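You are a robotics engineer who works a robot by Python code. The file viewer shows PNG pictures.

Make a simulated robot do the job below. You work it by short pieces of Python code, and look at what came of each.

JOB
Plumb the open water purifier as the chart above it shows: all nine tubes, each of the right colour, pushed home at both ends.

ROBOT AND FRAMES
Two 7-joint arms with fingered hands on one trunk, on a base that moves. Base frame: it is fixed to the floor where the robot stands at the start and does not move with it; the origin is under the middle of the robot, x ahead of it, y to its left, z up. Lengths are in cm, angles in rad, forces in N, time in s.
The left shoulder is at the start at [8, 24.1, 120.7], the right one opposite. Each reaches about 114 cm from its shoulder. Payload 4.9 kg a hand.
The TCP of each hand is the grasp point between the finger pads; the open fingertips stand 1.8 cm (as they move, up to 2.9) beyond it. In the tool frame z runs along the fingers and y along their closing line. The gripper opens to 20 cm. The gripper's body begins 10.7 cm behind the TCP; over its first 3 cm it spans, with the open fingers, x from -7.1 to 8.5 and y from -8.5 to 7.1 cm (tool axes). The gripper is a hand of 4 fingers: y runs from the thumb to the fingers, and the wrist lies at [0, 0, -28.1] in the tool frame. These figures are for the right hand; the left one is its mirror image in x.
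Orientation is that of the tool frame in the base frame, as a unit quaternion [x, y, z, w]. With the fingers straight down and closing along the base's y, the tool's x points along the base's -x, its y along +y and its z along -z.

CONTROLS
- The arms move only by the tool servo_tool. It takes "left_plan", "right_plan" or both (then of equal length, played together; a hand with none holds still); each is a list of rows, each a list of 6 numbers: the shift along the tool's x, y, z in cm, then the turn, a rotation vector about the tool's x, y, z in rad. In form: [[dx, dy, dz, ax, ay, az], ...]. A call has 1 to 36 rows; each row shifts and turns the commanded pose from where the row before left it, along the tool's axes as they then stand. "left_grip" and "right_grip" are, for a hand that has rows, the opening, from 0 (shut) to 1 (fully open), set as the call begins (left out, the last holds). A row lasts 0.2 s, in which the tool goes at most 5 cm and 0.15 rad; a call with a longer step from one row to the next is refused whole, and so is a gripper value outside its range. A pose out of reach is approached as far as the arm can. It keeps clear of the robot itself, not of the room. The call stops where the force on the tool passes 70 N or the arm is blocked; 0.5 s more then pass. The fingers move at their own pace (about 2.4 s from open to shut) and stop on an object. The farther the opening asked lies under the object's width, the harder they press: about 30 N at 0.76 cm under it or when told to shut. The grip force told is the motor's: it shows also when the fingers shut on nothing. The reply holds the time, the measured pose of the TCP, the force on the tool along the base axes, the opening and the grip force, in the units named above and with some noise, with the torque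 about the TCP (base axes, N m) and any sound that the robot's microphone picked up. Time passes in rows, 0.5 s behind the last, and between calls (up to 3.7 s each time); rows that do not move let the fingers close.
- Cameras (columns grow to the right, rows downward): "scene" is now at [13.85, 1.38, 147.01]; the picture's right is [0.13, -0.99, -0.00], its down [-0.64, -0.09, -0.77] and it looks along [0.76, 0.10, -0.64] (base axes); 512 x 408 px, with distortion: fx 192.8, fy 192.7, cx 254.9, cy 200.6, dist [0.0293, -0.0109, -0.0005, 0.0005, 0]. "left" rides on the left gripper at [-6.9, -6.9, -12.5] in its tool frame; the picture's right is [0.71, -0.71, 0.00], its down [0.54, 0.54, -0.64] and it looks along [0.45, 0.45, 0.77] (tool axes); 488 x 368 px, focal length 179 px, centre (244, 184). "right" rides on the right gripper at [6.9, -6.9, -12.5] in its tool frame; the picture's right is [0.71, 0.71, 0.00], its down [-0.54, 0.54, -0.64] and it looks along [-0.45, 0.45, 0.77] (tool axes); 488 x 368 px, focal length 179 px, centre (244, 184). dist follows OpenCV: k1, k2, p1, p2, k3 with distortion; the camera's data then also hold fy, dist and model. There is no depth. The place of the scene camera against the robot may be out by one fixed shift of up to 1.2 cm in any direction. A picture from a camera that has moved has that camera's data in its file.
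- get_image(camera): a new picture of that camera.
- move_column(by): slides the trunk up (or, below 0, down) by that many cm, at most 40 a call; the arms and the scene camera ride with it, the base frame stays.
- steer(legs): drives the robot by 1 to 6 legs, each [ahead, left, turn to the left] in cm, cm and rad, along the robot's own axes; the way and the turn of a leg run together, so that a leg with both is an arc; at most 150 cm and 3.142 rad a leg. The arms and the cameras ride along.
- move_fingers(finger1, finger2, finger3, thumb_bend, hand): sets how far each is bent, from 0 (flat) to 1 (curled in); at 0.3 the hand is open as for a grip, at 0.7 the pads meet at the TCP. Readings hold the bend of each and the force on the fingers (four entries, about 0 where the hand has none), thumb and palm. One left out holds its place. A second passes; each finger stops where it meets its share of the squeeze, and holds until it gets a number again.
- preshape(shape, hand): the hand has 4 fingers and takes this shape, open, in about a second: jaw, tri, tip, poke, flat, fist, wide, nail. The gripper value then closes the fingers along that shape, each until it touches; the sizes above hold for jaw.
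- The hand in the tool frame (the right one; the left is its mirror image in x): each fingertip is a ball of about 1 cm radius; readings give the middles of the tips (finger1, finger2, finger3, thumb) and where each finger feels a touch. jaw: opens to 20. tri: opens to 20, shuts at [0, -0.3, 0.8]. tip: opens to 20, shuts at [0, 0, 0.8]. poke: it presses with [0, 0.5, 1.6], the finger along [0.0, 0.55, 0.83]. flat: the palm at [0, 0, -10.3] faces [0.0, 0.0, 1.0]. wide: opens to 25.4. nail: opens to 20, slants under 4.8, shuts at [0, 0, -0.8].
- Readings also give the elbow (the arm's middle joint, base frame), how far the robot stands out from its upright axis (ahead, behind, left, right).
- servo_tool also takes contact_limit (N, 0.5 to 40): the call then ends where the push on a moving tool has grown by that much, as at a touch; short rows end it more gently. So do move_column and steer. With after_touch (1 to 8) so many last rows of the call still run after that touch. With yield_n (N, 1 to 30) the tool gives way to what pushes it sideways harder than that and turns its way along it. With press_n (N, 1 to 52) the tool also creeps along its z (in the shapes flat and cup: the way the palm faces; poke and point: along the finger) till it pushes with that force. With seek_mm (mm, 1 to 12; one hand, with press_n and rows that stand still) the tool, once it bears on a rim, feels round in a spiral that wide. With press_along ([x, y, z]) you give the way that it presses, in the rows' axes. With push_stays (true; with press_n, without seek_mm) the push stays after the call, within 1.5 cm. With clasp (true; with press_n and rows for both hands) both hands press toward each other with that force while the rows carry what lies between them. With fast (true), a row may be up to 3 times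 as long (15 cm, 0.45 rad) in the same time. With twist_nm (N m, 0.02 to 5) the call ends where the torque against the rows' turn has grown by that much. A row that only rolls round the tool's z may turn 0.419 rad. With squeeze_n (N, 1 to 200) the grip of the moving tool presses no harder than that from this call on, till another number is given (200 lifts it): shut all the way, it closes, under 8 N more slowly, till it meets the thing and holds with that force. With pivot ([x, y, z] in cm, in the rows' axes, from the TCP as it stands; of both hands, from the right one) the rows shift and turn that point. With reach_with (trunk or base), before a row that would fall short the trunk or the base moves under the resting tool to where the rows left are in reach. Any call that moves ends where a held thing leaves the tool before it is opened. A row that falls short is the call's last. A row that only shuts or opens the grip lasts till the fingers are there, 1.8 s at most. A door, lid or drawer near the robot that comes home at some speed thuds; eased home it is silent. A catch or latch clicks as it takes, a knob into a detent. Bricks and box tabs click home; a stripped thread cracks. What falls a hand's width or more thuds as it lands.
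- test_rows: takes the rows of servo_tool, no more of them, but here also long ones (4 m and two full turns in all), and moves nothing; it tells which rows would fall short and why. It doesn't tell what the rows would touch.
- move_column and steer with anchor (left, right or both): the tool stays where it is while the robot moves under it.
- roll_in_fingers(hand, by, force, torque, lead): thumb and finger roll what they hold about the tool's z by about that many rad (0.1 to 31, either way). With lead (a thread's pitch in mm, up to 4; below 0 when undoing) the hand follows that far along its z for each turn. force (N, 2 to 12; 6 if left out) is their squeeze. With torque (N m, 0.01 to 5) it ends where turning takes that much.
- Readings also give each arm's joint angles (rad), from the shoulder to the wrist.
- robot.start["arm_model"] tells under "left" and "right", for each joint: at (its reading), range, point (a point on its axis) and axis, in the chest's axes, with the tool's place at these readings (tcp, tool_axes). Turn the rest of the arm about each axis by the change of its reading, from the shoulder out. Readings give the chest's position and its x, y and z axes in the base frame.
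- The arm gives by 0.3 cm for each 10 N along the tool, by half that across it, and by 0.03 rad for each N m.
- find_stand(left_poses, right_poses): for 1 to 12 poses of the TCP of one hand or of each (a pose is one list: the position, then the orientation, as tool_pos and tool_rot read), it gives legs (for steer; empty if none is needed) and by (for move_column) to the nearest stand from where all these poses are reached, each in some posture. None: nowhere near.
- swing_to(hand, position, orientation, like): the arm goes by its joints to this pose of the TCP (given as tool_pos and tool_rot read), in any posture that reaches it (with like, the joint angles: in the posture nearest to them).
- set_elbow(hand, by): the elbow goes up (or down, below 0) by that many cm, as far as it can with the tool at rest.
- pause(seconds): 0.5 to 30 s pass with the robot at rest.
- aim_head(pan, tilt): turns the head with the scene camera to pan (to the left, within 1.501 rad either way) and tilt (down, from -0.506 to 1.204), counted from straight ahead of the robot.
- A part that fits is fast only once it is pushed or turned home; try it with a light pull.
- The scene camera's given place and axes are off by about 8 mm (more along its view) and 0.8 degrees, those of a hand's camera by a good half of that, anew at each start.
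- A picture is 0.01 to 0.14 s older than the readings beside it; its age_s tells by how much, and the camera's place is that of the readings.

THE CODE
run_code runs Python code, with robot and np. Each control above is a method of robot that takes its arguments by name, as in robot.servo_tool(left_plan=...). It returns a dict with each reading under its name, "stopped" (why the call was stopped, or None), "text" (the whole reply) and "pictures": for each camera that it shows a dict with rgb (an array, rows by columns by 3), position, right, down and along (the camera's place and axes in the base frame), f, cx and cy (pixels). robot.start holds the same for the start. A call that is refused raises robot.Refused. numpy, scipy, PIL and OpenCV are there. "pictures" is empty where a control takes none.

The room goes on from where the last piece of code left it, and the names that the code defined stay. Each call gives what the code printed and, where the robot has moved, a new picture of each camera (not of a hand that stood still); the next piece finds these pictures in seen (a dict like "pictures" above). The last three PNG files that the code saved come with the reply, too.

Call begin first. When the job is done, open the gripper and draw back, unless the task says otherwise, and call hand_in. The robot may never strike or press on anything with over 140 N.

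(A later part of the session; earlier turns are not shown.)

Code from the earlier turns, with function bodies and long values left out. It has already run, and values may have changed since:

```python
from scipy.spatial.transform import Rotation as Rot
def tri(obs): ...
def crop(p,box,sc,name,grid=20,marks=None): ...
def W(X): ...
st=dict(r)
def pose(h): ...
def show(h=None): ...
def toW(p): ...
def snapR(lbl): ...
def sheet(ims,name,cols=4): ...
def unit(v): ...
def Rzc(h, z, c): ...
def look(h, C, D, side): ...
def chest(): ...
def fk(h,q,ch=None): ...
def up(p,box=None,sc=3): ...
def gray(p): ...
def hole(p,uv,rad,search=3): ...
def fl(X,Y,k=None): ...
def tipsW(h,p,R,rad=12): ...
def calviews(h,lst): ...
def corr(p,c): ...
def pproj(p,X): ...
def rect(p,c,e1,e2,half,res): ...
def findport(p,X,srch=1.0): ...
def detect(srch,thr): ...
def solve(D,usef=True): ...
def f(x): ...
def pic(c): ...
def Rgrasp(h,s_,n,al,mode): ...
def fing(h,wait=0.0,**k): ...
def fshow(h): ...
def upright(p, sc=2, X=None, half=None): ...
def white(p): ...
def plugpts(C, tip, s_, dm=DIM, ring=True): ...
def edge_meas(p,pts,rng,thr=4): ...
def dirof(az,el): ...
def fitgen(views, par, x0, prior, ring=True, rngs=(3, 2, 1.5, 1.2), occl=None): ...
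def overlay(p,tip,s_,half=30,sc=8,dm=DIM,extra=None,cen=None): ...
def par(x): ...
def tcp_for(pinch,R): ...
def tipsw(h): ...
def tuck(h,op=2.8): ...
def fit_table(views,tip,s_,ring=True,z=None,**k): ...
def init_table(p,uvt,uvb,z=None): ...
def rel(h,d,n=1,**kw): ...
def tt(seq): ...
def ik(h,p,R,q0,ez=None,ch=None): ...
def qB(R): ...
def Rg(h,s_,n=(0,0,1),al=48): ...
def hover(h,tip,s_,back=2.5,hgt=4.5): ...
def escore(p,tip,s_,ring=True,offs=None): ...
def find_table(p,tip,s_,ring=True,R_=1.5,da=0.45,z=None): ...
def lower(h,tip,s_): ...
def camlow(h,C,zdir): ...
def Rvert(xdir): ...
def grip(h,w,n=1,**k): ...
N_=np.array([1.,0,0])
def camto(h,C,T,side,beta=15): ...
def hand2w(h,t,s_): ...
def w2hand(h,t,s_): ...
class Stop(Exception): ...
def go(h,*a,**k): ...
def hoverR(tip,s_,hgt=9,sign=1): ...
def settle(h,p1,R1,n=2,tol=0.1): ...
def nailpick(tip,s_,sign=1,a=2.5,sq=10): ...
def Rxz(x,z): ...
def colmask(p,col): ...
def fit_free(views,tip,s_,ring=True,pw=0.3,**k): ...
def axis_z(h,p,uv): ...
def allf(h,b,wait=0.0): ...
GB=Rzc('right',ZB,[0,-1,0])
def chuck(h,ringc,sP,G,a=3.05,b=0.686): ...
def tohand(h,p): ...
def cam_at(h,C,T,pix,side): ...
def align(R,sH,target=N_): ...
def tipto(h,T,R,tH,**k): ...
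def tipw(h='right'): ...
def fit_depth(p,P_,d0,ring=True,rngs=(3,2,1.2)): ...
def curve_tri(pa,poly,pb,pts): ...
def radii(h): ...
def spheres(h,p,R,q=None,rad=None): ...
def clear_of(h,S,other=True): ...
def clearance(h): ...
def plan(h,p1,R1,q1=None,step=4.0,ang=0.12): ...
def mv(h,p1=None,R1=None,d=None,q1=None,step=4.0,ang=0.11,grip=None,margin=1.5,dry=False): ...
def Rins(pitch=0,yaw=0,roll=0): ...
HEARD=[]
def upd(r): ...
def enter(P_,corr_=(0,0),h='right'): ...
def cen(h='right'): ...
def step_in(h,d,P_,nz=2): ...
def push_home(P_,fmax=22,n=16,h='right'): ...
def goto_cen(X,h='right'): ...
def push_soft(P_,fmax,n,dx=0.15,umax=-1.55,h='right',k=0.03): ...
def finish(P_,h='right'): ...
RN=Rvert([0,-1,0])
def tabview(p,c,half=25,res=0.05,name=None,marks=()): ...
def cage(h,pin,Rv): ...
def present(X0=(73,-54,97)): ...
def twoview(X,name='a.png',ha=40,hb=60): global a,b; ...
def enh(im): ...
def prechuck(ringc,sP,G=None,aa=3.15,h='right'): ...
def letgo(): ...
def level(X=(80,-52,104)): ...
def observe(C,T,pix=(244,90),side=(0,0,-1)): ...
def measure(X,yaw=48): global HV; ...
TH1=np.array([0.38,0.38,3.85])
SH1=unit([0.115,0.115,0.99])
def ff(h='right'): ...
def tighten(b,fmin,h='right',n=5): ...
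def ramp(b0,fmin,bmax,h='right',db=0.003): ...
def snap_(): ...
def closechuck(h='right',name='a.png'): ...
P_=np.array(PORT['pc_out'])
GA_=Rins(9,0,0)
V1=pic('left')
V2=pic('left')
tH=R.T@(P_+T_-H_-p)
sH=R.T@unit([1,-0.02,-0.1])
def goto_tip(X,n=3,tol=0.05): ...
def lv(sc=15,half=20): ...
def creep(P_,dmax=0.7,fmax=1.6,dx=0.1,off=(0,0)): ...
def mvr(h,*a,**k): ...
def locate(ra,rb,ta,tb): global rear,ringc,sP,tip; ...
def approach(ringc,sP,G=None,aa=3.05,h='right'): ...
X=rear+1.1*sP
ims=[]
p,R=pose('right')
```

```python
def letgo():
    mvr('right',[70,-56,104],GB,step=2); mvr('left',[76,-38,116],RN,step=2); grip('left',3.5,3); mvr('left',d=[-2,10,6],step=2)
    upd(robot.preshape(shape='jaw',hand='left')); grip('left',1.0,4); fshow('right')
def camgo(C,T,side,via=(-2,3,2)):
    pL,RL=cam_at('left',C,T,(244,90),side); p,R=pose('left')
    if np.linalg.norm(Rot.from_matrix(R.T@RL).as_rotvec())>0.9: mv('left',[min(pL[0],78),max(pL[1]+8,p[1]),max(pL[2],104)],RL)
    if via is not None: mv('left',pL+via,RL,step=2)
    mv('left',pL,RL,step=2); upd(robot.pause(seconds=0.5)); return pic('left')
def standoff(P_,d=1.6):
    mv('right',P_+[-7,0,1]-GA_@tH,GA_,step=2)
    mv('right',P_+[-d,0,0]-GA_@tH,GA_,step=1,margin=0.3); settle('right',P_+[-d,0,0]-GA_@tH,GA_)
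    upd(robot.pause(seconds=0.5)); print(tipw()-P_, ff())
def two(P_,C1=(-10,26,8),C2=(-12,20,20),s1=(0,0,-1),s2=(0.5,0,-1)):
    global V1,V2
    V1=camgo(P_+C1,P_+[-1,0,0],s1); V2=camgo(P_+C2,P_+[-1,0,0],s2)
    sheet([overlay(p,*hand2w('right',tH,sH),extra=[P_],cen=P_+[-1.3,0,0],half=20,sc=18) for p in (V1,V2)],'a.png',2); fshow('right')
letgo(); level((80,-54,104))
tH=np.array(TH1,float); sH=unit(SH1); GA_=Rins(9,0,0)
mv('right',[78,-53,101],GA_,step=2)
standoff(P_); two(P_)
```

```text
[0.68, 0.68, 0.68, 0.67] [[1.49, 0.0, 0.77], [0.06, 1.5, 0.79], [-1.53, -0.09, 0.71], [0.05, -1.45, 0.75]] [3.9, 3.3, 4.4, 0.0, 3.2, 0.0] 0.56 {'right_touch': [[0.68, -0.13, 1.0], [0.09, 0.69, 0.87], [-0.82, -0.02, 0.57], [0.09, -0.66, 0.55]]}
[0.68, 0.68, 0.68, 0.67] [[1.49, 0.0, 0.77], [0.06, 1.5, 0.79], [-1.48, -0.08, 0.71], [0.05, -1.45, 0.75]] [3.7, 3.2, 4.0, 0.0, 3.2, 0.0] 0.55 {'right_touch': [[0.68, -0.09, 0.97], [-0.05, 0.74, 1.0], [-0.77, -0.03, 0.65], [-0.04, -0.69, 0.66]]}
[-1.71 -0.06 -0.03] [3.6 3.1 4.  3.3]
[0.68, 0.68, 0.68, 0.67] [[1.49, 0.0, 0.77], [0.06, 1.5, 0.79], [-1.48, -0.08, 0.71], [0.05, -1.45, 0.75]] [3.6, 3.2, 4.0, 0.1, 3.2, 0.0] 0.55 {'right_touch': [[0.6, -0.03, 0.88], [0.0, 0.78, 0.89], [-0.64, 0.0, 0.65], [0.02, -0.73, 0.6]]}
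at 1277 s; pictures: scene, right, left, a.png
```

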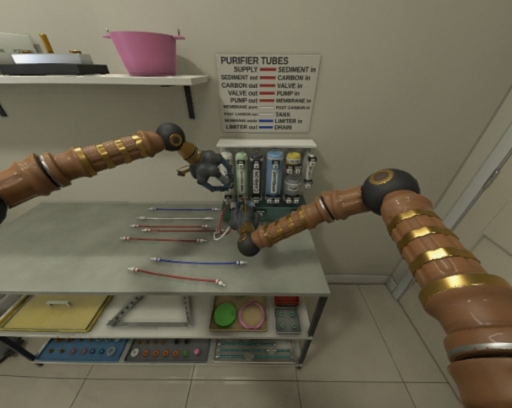

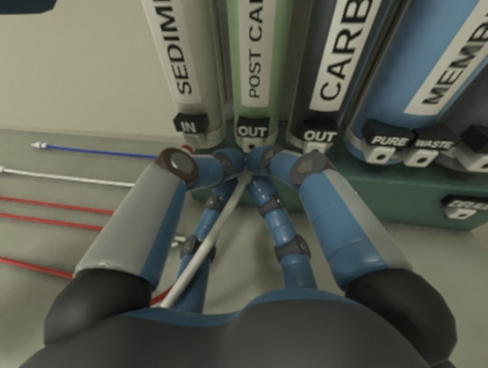

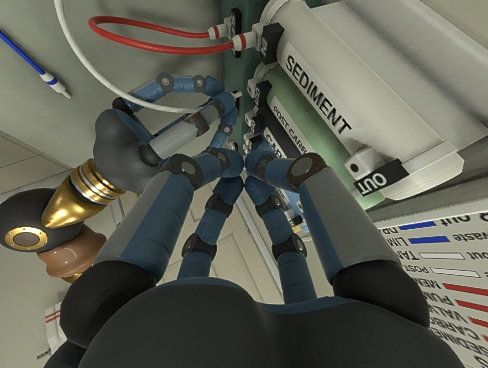

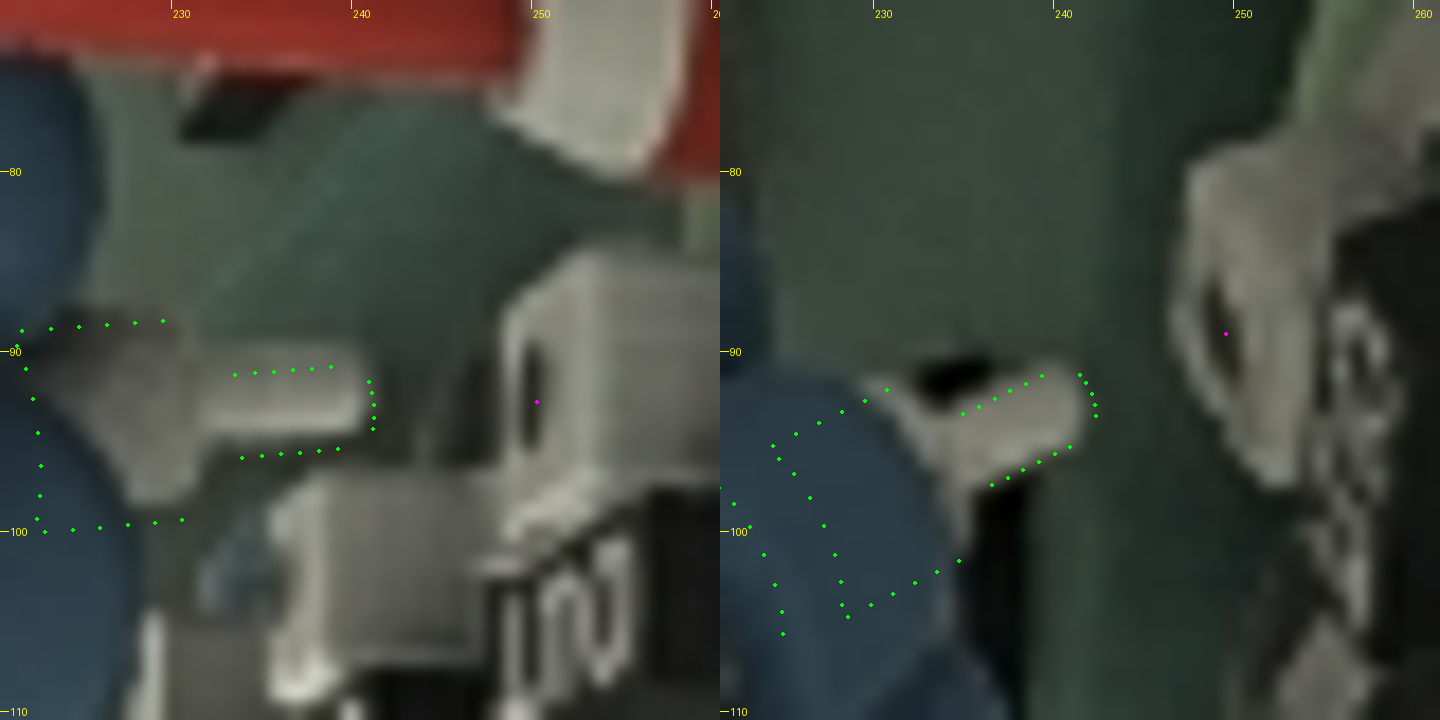

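```python
def setrel(h1,h2,t1,t2,s1=None,s2=None):
    global tH,sH
    H_,e=tri([(V1,*h1),(V2,*h2)]); T_,e2=tri([(V1,*t1),(V2,*t2)]); print('hole',H_-P_,e,'tip-hole',T_-H_,e2,'model',tipw()-P_)
    p,R=pose('right'); tH=R.T@(P_+T_-H_-p)
    if s1 is not None:
        S_,e3=tri([(V1,*s1),(V2,*s2)]); print('dir',unit(T_-S_),e3)
    sH=unit(tH-np.array([0,0,0.85])); print(tH,sH,R@sH)
setrel((250.1,92.5),(249.3,89.0),(240.2,92.1),(240.5,92.9),(231,92.5),(232.7,96.2))
goto_tip(P_+[-0.5,0,0],n=2); i0=lv()
d,F=creep(P_,fmax=1.5); i1=lv(); sheet([i0,i1,snap_()],'a.png',3)
```

```text
hole [-0.03 -0.01 -0.04] [array([0., 0.]), array([-0.,  0.])] tip-hole [-1.49 -0.14  0.03] [array([-0.2, -0.1]), array([ 0.2, -0.1])] model [-1.46 -0.    0.16]
dir [ 0.99 -0.05 -0.13] [array([-0.2, -0.1]), array([ 0.2, -0.1])]
[0.38 0.56 3.82] [0.13 0.19 0.97] [ 0.98 -0.07 -0.2 ]
tip [-0.38  0.09 -0.03]
[-0.47  0.08 -0.07] [-0.12 -0.01 -0.25] [3.6 3.2 4.  3.2]
[-0.39 -0.05 -0.05] [-0.07  0.05 -0.18] [3.5 3.2 4.  3.2]
[-0.29 -0.07 -0.02] [ 0.12 -0.1  -0.02] [3.5 3.2 4.  3.2]
[-0.31 -0.06 -0.03] [-0.37  0.01 -0.16] [3.5 3.3 4.  3.3]
[-0.2   0.15 -0.05] [-0.8  -0.49 -0.77] [3.6 3.8 4.  3.2]
[ 0.06 -0.04 -0.01] [-0.53 -0.37 -0.46] [3.4 3.6 4.1 3.2]
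[-0.01  0.02 -0.08] [-2.49 -0.88 -0.04] [3.9 4.  4.2 3.3]
at 1285 s; pictures: scene, right, a.png
```

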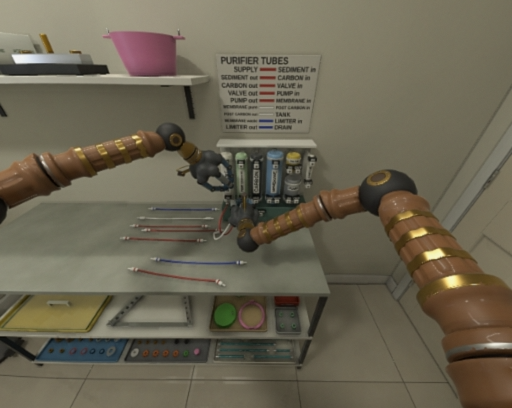

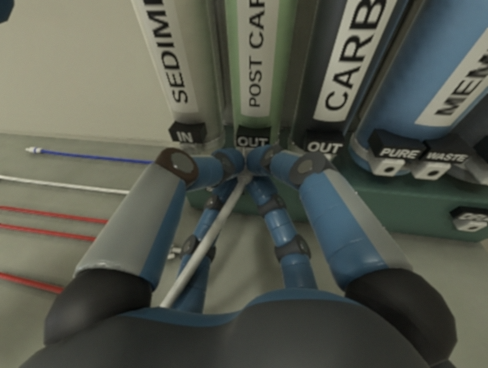

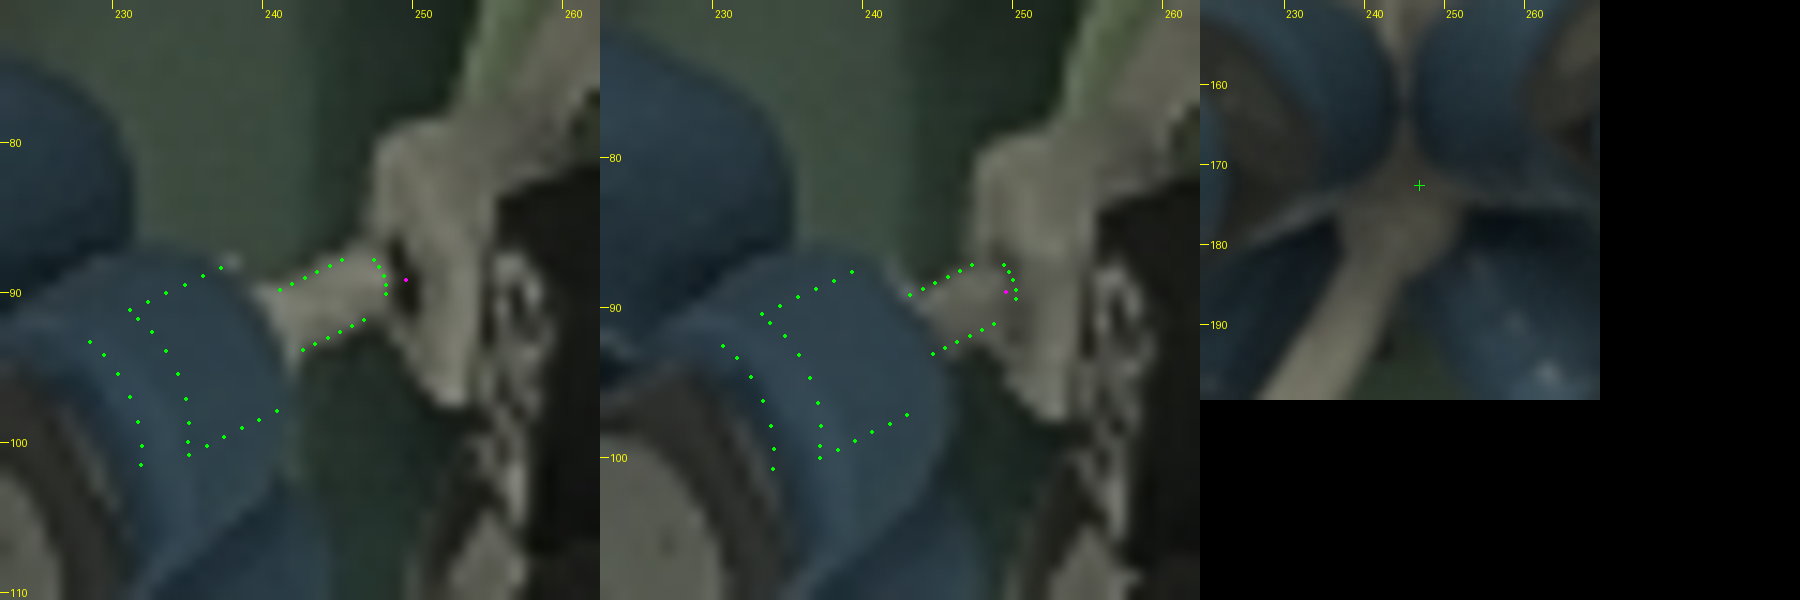

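```python
rel('right',[-0.2,0,0],1); rel('right',[0,-0.13,0.02],1)
def creep2(n=7,dx=0.08,fmax=2.2,dmax=0.55,k=0.05):
    F=np.zeros(3)
    for i in range(n):
        lat=np.clip(F[1:]*k,-0.05,0.05)*(np.abs(F[1:])>0.4)
        p,R=pose('right'); row=[float(x) for x in R.T@np.array([dx,lat[0],lat[1]])]+[0,0,0]
        upd(robot.servo_tool(right_plan=[row]+[[0]*6]*3))
        F=W(st.get('right_mean force',st['right_wrist_force'])); d=tipw()-P_; print(d,F,ff())
        if F[0]<-fmax or d[0]>dmax: break
    return d,F
d,F=creep2(9); i1=lv(); sheet([i1,snap_()],'a.png',2)
```

```text
[-0.15 -0.1   0.03] [-0.1   0.32 -0.21] [3.3 3.4 4.3 3.1]
[ 0.07 -0.18  0.14] [-0.16  0.02 -0.98] [3.1 3.8 4.5 3.2]
[ 0.12 -0.09  0.06] [-2.52  0.43  0.  ] [3.6 3.9 4.6 3.4]
at 1289 s; pictures: scene, a.png
```

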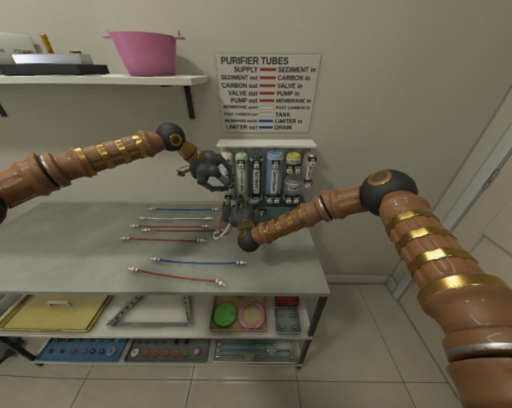

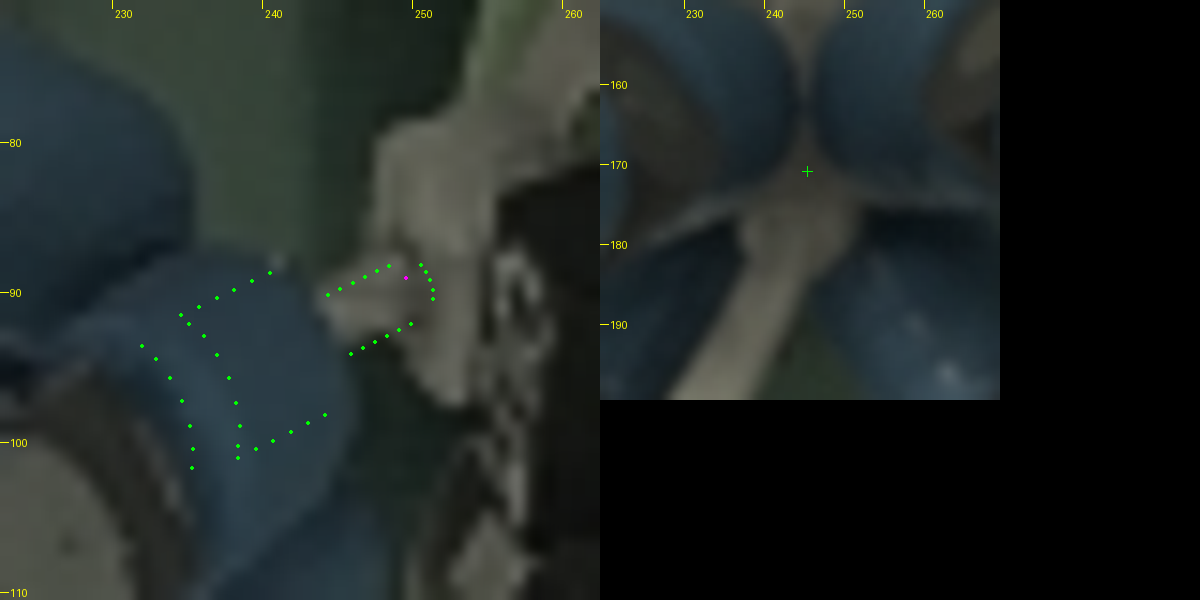

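```python
def swing(rv,n=3,fkeep=2.0):
    for i in range(n):
        p,R=pose('right'); row=[0,0,0]+[float(x) for x in R.T@np.array(rv,float)/n]
        upd(robot.servo_tool(right_plan=[row]+[[0]*6]*3,pivot=[float(x) for x in tH]))
        F=W(st.get('right_mean force',st['right_wrist_force'])); print('sw',tipw()-P_,cen()-P_,F,ff())
        if abs(F[0]+fkeep)>1.0 or np.abs(F[1:]).max()>0.8:
            lat=np.clip(F[1:]*0.04,-0.06,0.06); F,r=step_in('right',[np.clip((F[0]+fkeep)*0.04,-0.08,0.08),lat[0],lat[1]],P_,3)
    return F
F=swing(np.radians([0,-9,3]),4)
sheet([lv(),snap_()],'a.png',2)
```

```text
sw [ 0.11 -0.22  0.06] [-2.89 -0.04  0.56] [-1.66  0.39 -0.63] [3.2 3.7 4.6 3.4]
sw [ 0.07 -0.07  0.1 ] [-2.95  0.06  0.48] [-1.02 -0.57 -0.37] [3.8 3.9 4.4 3.4]
sw [ 0.17 -0.07 -0.06] [-2.87  0.02  0.19] [-0.62 -0.27 -0.06] [3.8 3.9 4.4 3.3]
[-2.76 -0.04  0.33] [-1.8  -0.02 -0.56] [3.6, 3.5, 4.5, 3.3]
sw [ 0.14 -0.17  0.02] [-2.91 -0.1   0.15] [-1.25 -0.26 -0.4 ] [3.8 3.4 4.3 3.4]
at 1293 s; pictures: scene, right, a.png
```

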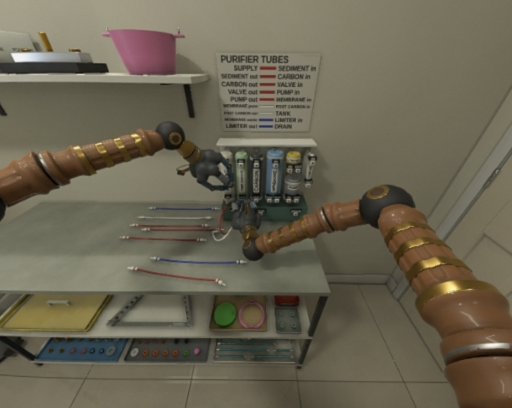

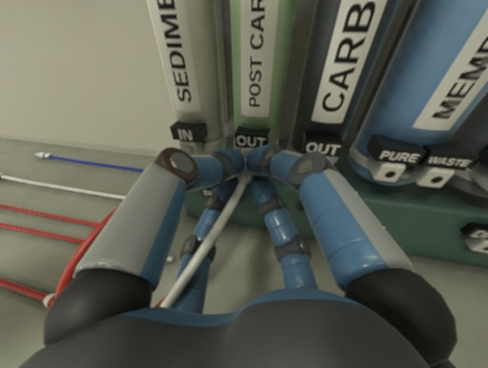

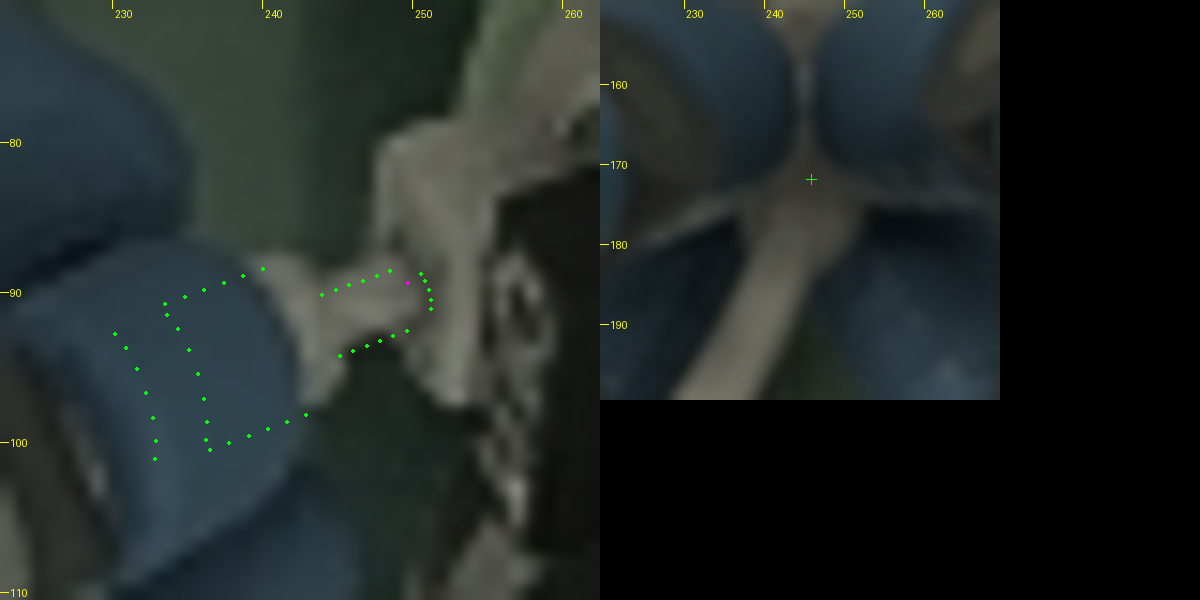

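```python
d,F=creep2(7,dx=0.08,fmax=3.8,dmax=0.8); sheet([lv(),snap_()],'a.png',2); print(cen()-P_)
```

```text
[ 0.17 -0.18  0.01] [-2.03 -0.46 -0.45] [3.8 3.5 4.5 3.4]
[ 0.19 -0.19 -0.  ] [-2.56 -0.34  0.02] [3.9 3.5 4.4 3.6]
[ 0.18 -0.15 -0.12] [-3.73 -0.56 -0.53] [4.1 3.5 4.5 3.6]
[ 0.23 -0.15 -0.13] [-3.89 -0.25  0.22] [4.2 3.6 4.6 3.7]
[-2.82 -0.09  0.01]
at 1297 s; pictures: scene, a.png
```

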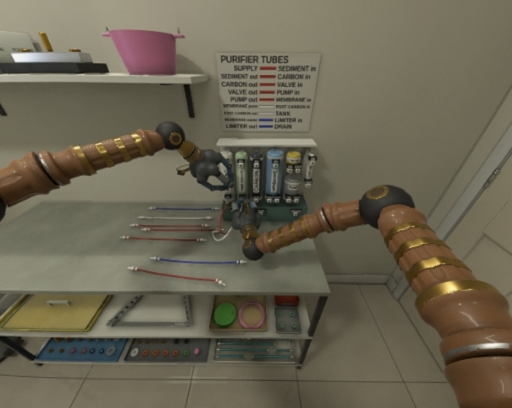

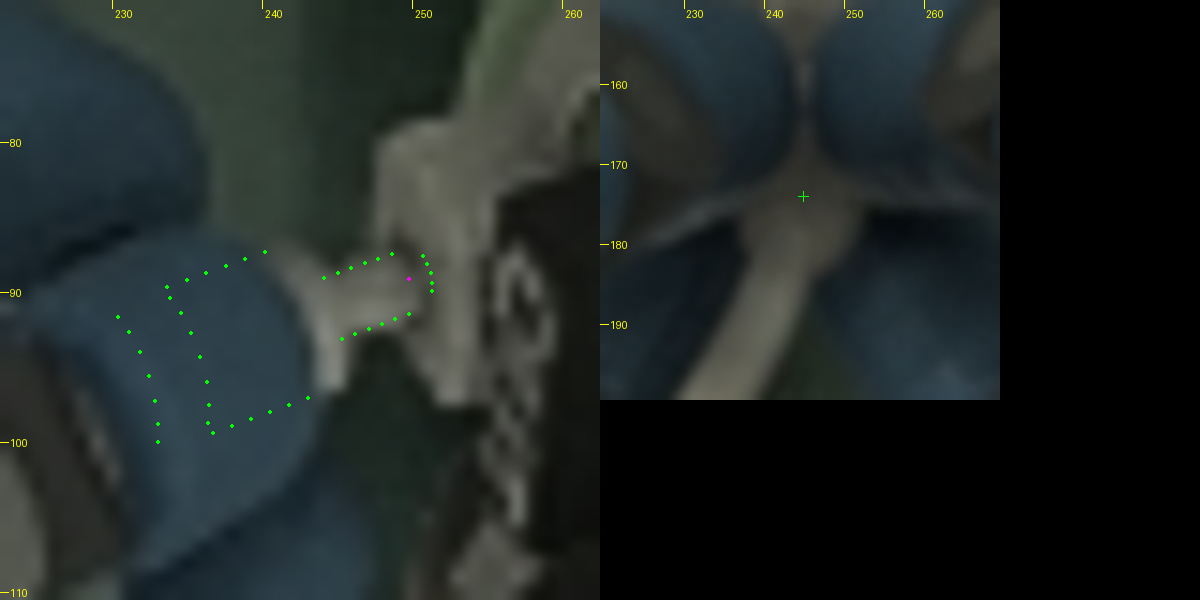

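```python
allf('right',0.692,0.5); print(ff(),radii('right')); i0=snap_()
HEARD.clear()
if ff().min()>4.5:
    F=push_soft(P_,7.5,7,dx=0.12)
sheet([i0,lv(),snap_()],'a.png',3); print(HEARD)
```

```text
[5.3 6.7 4.  7.4] [1.37 1.55 1.63 1.43]
[]
at 1299 s; pictures: scene, a.png
```

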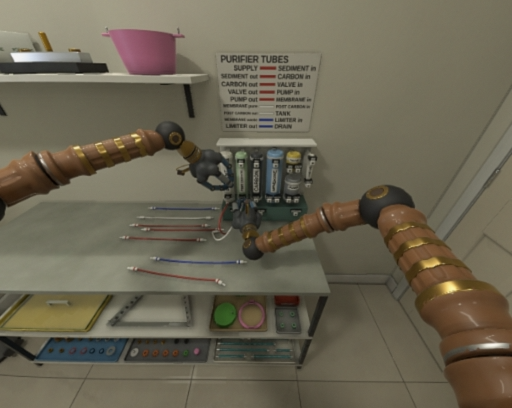

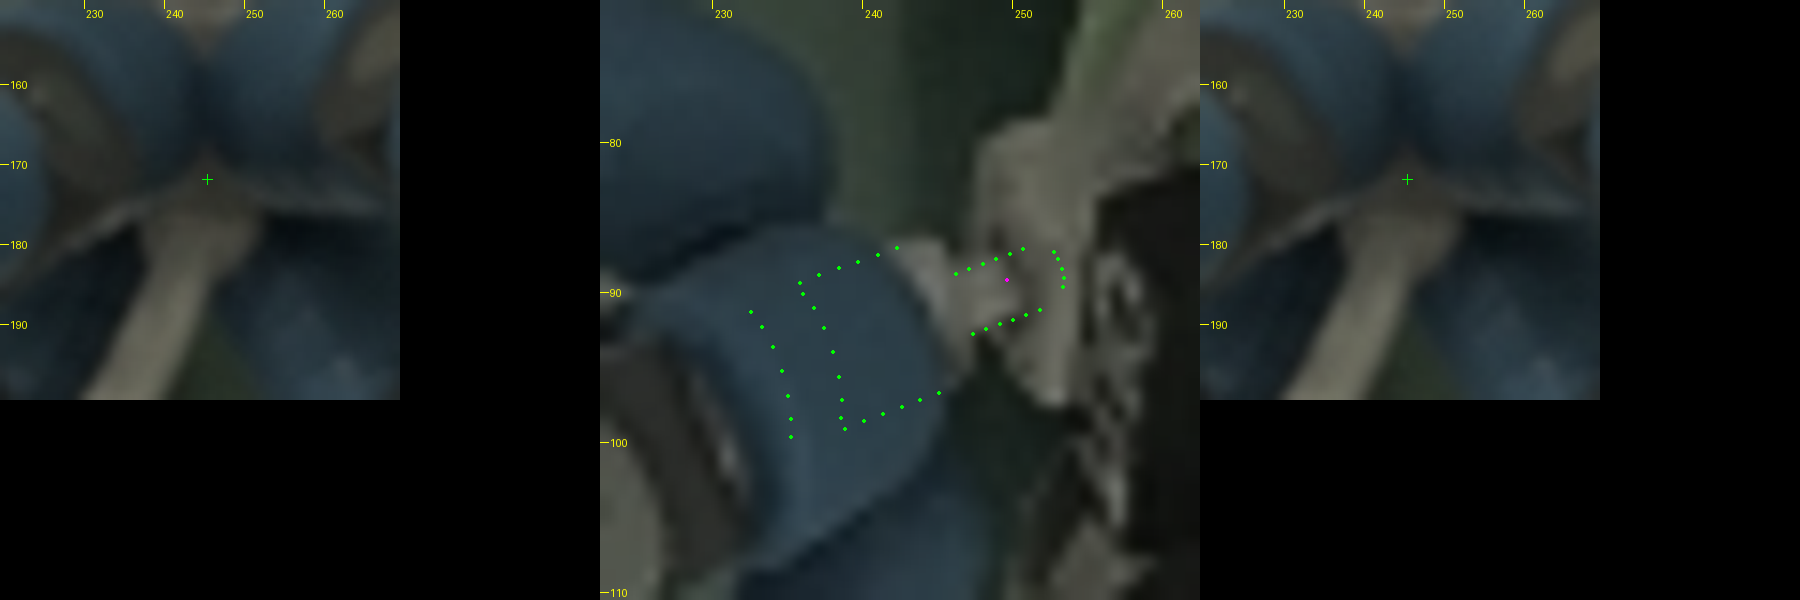

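```python
upd(robot.pause(seconds=0.5))
F=push_soft(P_,7.0,7,dx=0.12,umax=-1.9)
i0=lv()
allf('right',0.702,0.5); print(ff(),radii('right'))
if ff().min()>5:
    F=push_soft(P_,20,10,umax=-1.5)
sheet([i0,lv(),snap_()],'a.png',3); print(HEARD)
```

```text
[-2.56 -0.09  0.18] [-1.42  0.3   0.27] [4.9, 6.6, 3.8, 9.0]
[-2.49 -0.1   0.04] [-4.   -0.41 -0.18] [0.6, 2.3, 1.6, 5.3]
[-2.4  -0.13  0.02] [-5.19  0.89 -0.31] [6.5, 7.5, 6.1, 7.7]
[-2.1  -0.1  -0.14] [-3.48  0.42 -0.3 ] [8.8, 9.3, 7.2, 7.8]
[-1.97 -0.18 -0.07] [-2.77  0.4   0.62] [2.9, 3.5, 4.0, 2.9]
[-1.82 -0.08 -0.11] [-3.78  1.24  0.1 ] [4.4, 3.1, 3.3, 4.5]
[ 0.  13.7  5.9 19.4] [1.51 1.74 1.43 1.04]
[]
at 1308 s; pictures: scene, right, a.png
```

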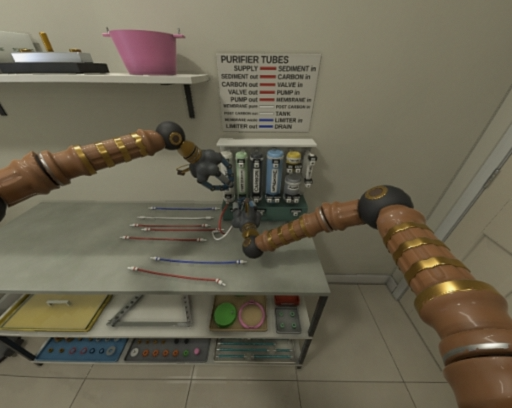

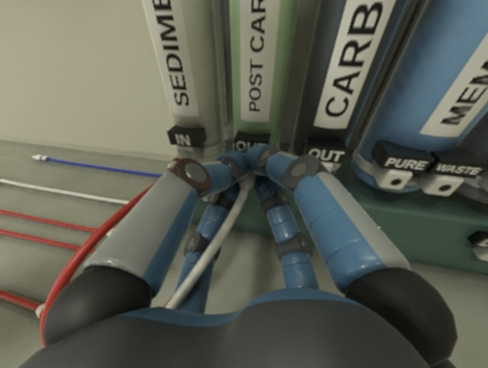

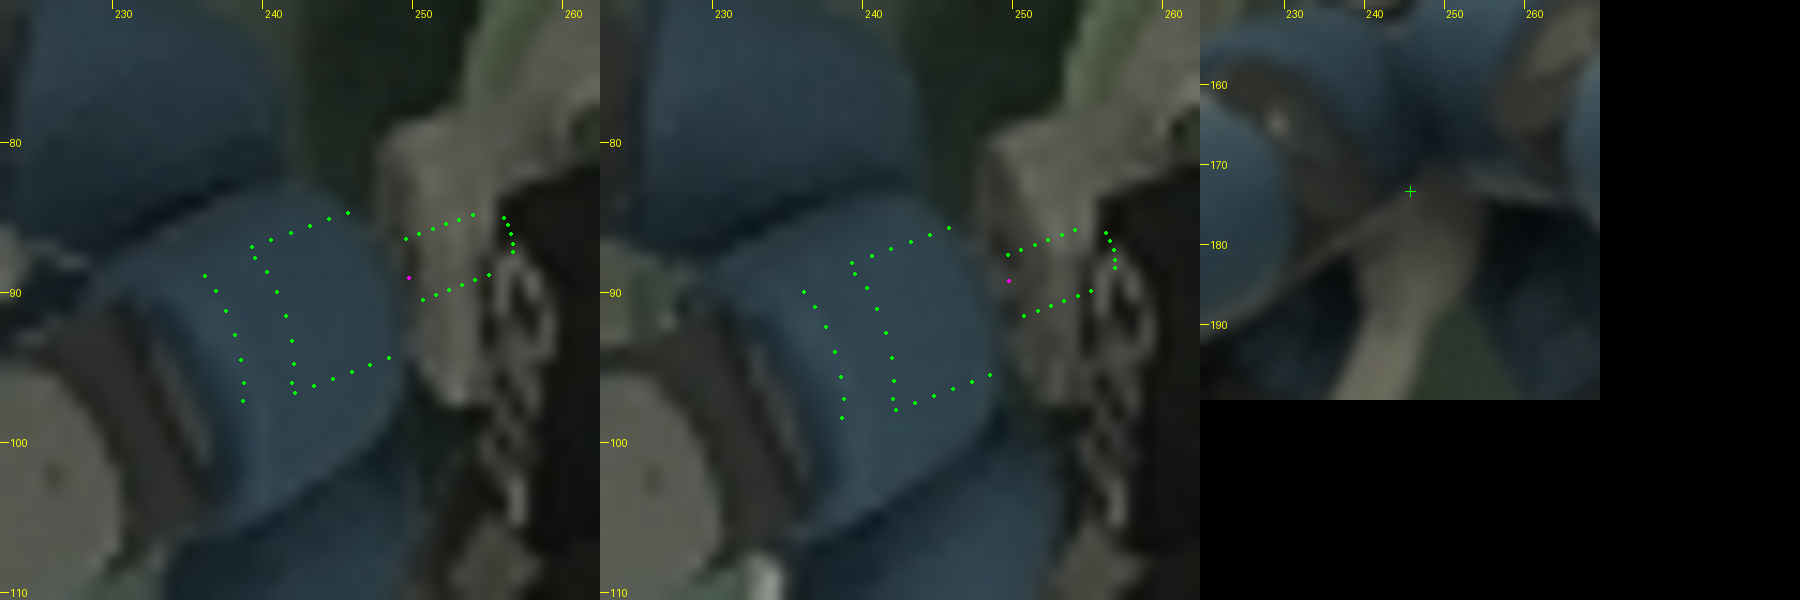

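```python
allf('right',0.675,0.5); print(ff(),radii('right'),W(st['right_mean force'])); ims=[snap_(),lv()]
goto_cen(P_+[-2.8,-0.03,0.03]); upd(robot.pause(seconds=0.5)); print(ff(),radii('right'),W(st['right_mean force']),cen()-P_); ims+=[snap_(),lv()]
sheet(ims,'a.png',2)
```

```text
[0.1 0.  0.  0.1] [1.82 1.67 1.83 1.77] [ 0.44 -0.08 -0.03]
[0.  0.1 0.1 0. ] [1.82 1.67 1.83 1.77] [-0.28 -0.05 -0.06] [-2.83 -0.08 -0.08]
at 1311 s; pictures: scene, right, a.png
```

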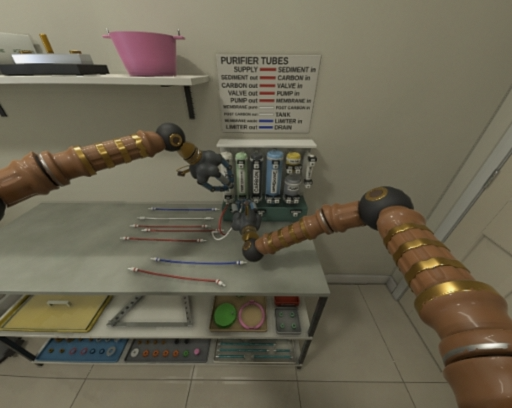

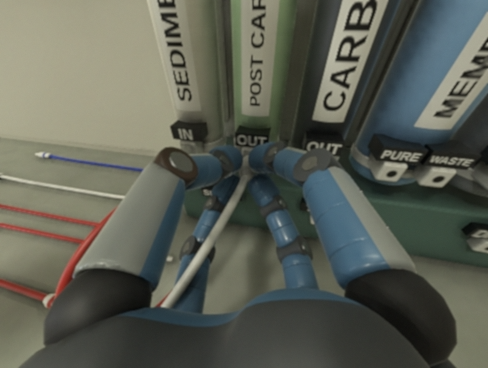

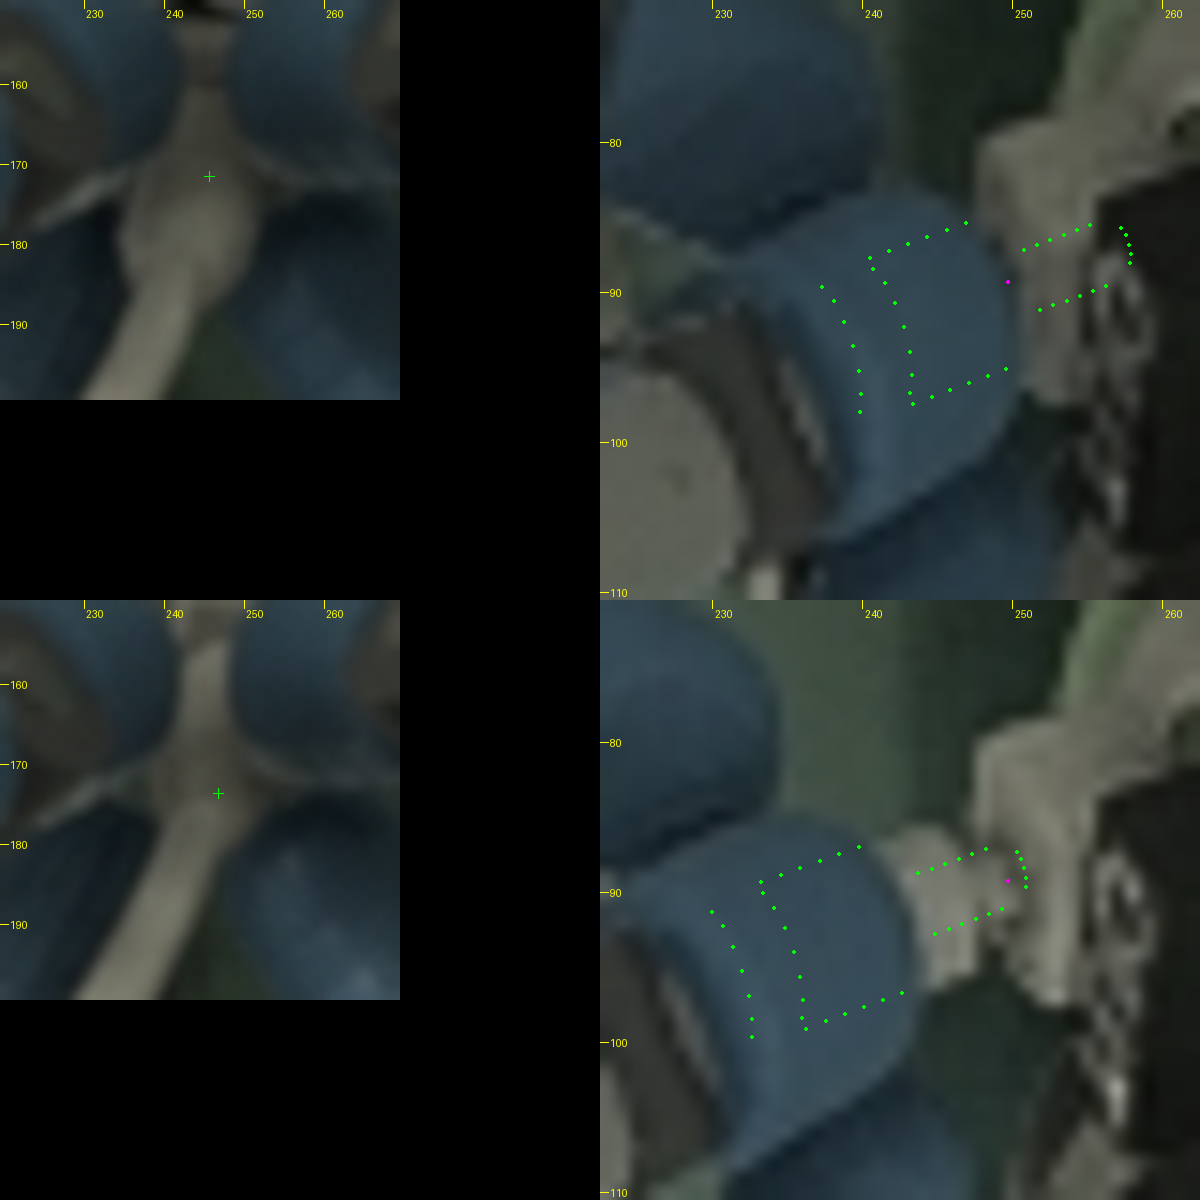

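```python
HEARD.clear()
allf('right',0.695,0.5); print(ff(),radii('right'),W(st['right_mean force']),HEARD); i0=snap_()
F=push_soft(P_,20,12,dx=0.15,umax=-1.6)
sheet([i0,lv(),snap_()],'a.png',3); print(HEARD)
```

```text
[7.9 9.1 8.7 8.5] [1.48 1.5  1.44 1.27] [-1.93  0.38 -0.35] []
[-2.94  0.03  0.02] [-5.16 -0.38  0.01] [8.6, 9.5, 9.0, 9.4]
[-2.76  0.05 -0.04] [-7.25 -0.81  0.09] [9.0, 10.0, 9.4, 9.7]
[-2.86  0.08 -0.03] [-8.71 -0.59  0.29] [9.1, 10.1, 10.2, 10.3]
[-2.4  -0.06  0.02] [-9.01 -0.52  0.22] [8.0, 10.2, 8.3, 7.5]
[-2.43  0.12 -0.07] [-8.81 -0.28  0.21] [8.3, 9.9, 8.2, 10.7]
[-2.08 -0.13 -0.02] [-7.08 -1.23 -0.12] [6.0, 9.4, 6.9, 8.0]
[-1.72 -0.17  0.  ] [-5.6  -0.39  0.12] [4.5, 8.5, 5.8, 9.3]
[-1.93 -0.06 -0.05] [-5.33  0.21 -0.18] [2.9, 4.0, 3.5, 4.3]
[-1.71 -0.02  0.06] [-4.85  0.08 -0.03] [7.0, 10.0, 6.8, 11.5]
[-1.63  0.11  0.15] [-5.19 -0.28  0.56] [6.9, 9.7, 6.6, 8.5]
[-1.28 -0.05 -0.03] [-5.48 -0.5   0.27] [5.0, 10.1, 5.0, 9.8]
[]
at 1326 s; pictures: scene, right, a.png
```

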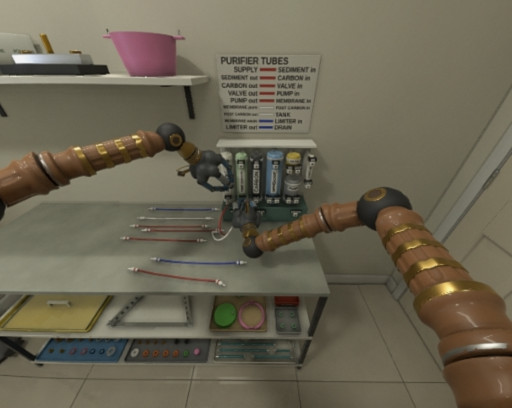

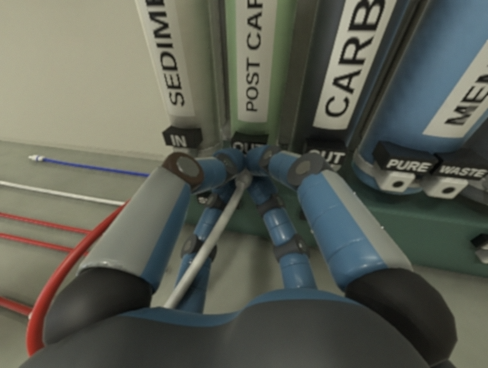

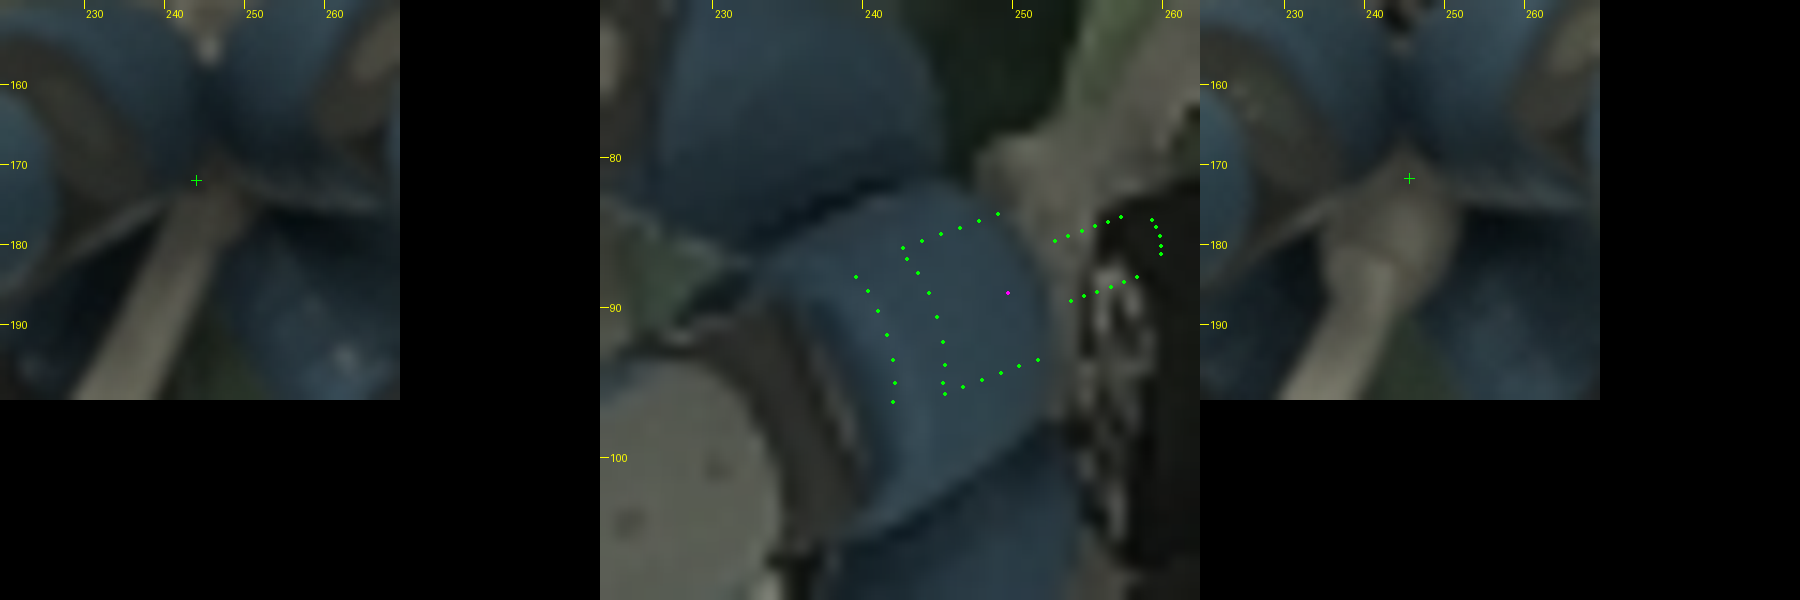

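```python
allf('right',0.672,0.5)
goto_cen(P_+[-3.0,-0.03,0.03]); upd(robot.pause(seconds=0.5)); ims=[snap_(),lv()]
HEARD.clear()
allf('right',0.71,0.8); print(ff(),radii('right'),W(st['right_mean force']),HEARD); ims.append(snap_())
F=push_soft(P_,20,9,dx=0.15,umax=-1.9)
sheet(ims+[lv()],'a.png',2); print(HEARD)
```

```text
[10.9 13.   9.9 12.5] [1.31 1.48 1.21 1.02] [-4.21 -0.2   0.36] []
[-2.98  0.11 -0.03] [-6.88 -1.18  0.47] [11.8, 13.5, 10.1, 13.1]
[-2.93  0.06 -0.09] [-7.78 -1.59  0.17] [10.1, 14.3, 6.8, 14.2]
heard snap
[-2.95  0.11 -0.09] [-7.55 -1.36  0.4 ] [10.9, 14.0, 8.4, 13.2]
['snap']
at 1335 s; pictures: scene, right, a.png
```

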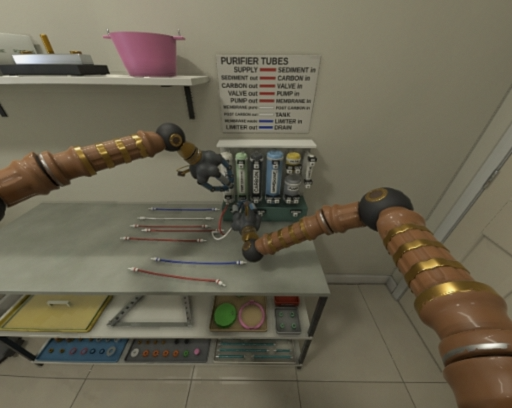

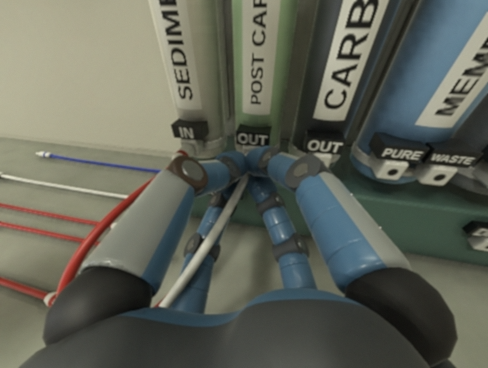

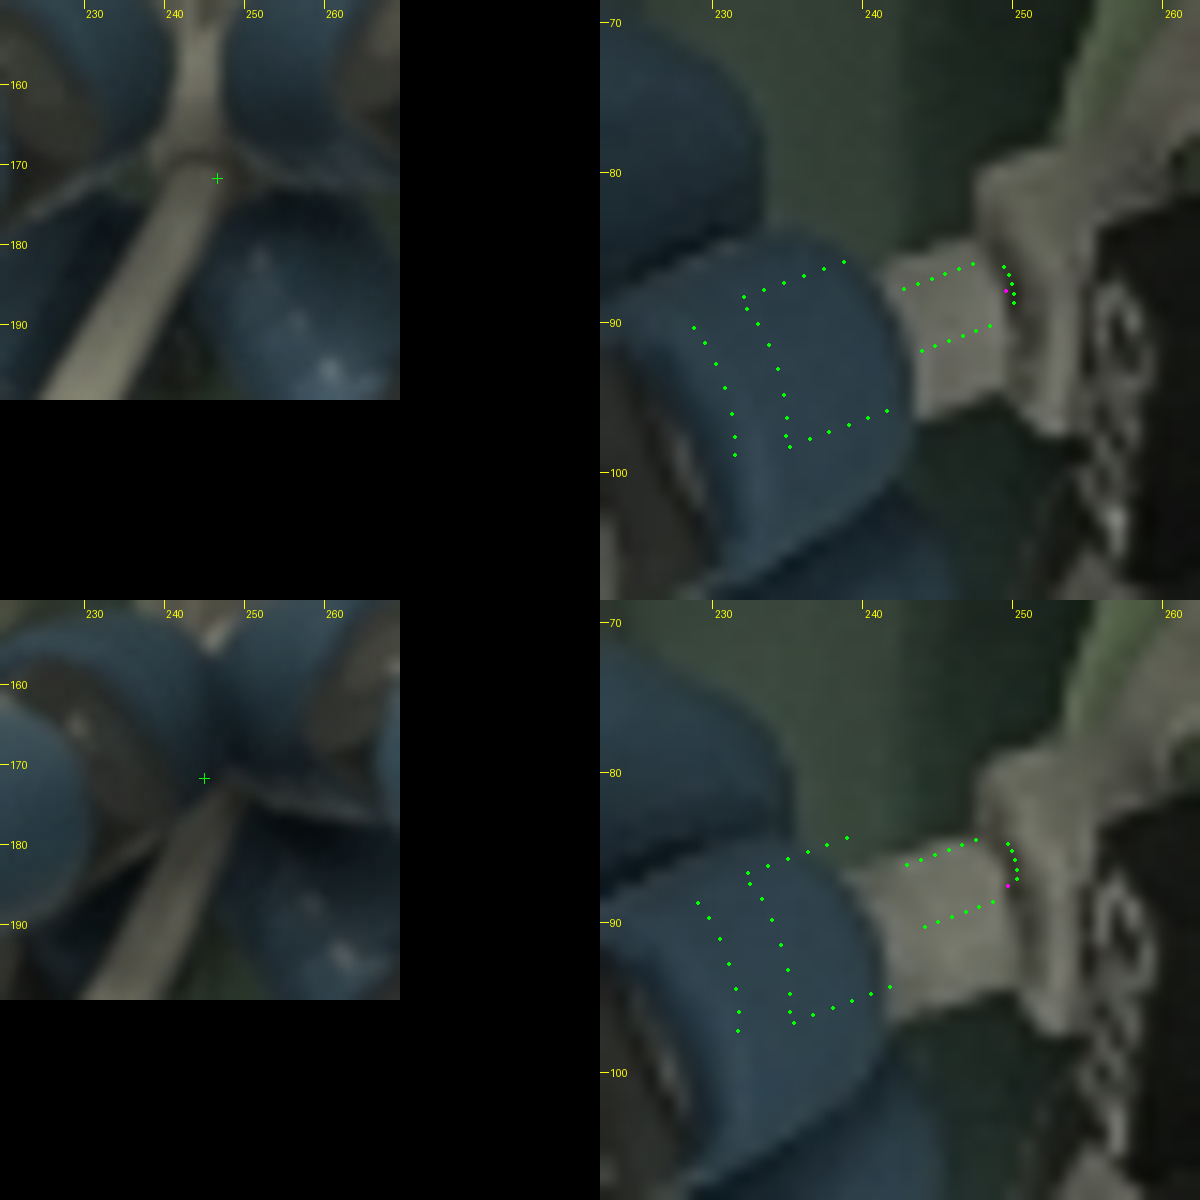

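```python
ok=finish(P_); print(ok)
rel('right',[-3.5,0,0.3],4); upd(robot.pause(seconds=0.5))
pl=pic('left'); print(fit_depth(pl,P_,1.4,ring=False))
overlay(pl,P_+[1.4,0,0],N_,extra=[P_],cen=P_+[-1.3,0,0],half=22,sc=15).save('a.png')
grip('right',5,2); mv('right',d=[-9,-1,1],step=1.5,margin=0.3)
mv('left',d=[-8,10,6],step=2)
mv('right',d=[-8,-10,6],step=2)
crop(pic('scene'),(170,160,330,300),6,'c.png',grid=20)
```

```text
[-2.85  0.15 -0.12] [-10.13  -1.71   0.53] [11.8, 14.3, 8.5, 13.5]
[-2.8   0.17 -0.09] [-10.64  -2.31   0.48] [11.8, 15.1, 8.6, 13.4]
[-2.79  0.18 -0.07] [-14.06  -2.71   0.36] [12.5, 15.9, 8.8, 13.9]
[-2.8   0.01 -0.17] [-8.14 -2.08  0.6 ] [11.2, 14.9, 8.4, 12.6]
[-2.83 -0.01 -0.18] [-3.49 -1.08  0.35] [10.0, 13.3, 7.6, 12.0]
[-3.    0.04 -0.11] [-0.53 -0.71  0.29] [9.5, 12.4, 7.6, 11.0]
[-3.02  0.03 -0.1 ] [ 2.   -0.53  0.36] [8.8, 11.6, 7.1, 10.6]
[-2.97  0.02 -0.07] [ 5.6  -0.3   0.47] [8.2, 10.3, 6.3, 9.5]
pull 5.598723954044605 moved -0.1777729933406249
True
(np.float64(21.91890210118787), np.float64(0.9500000000000002))
at 1353 s; pictures: scene, right, left, a.png, c.png
```

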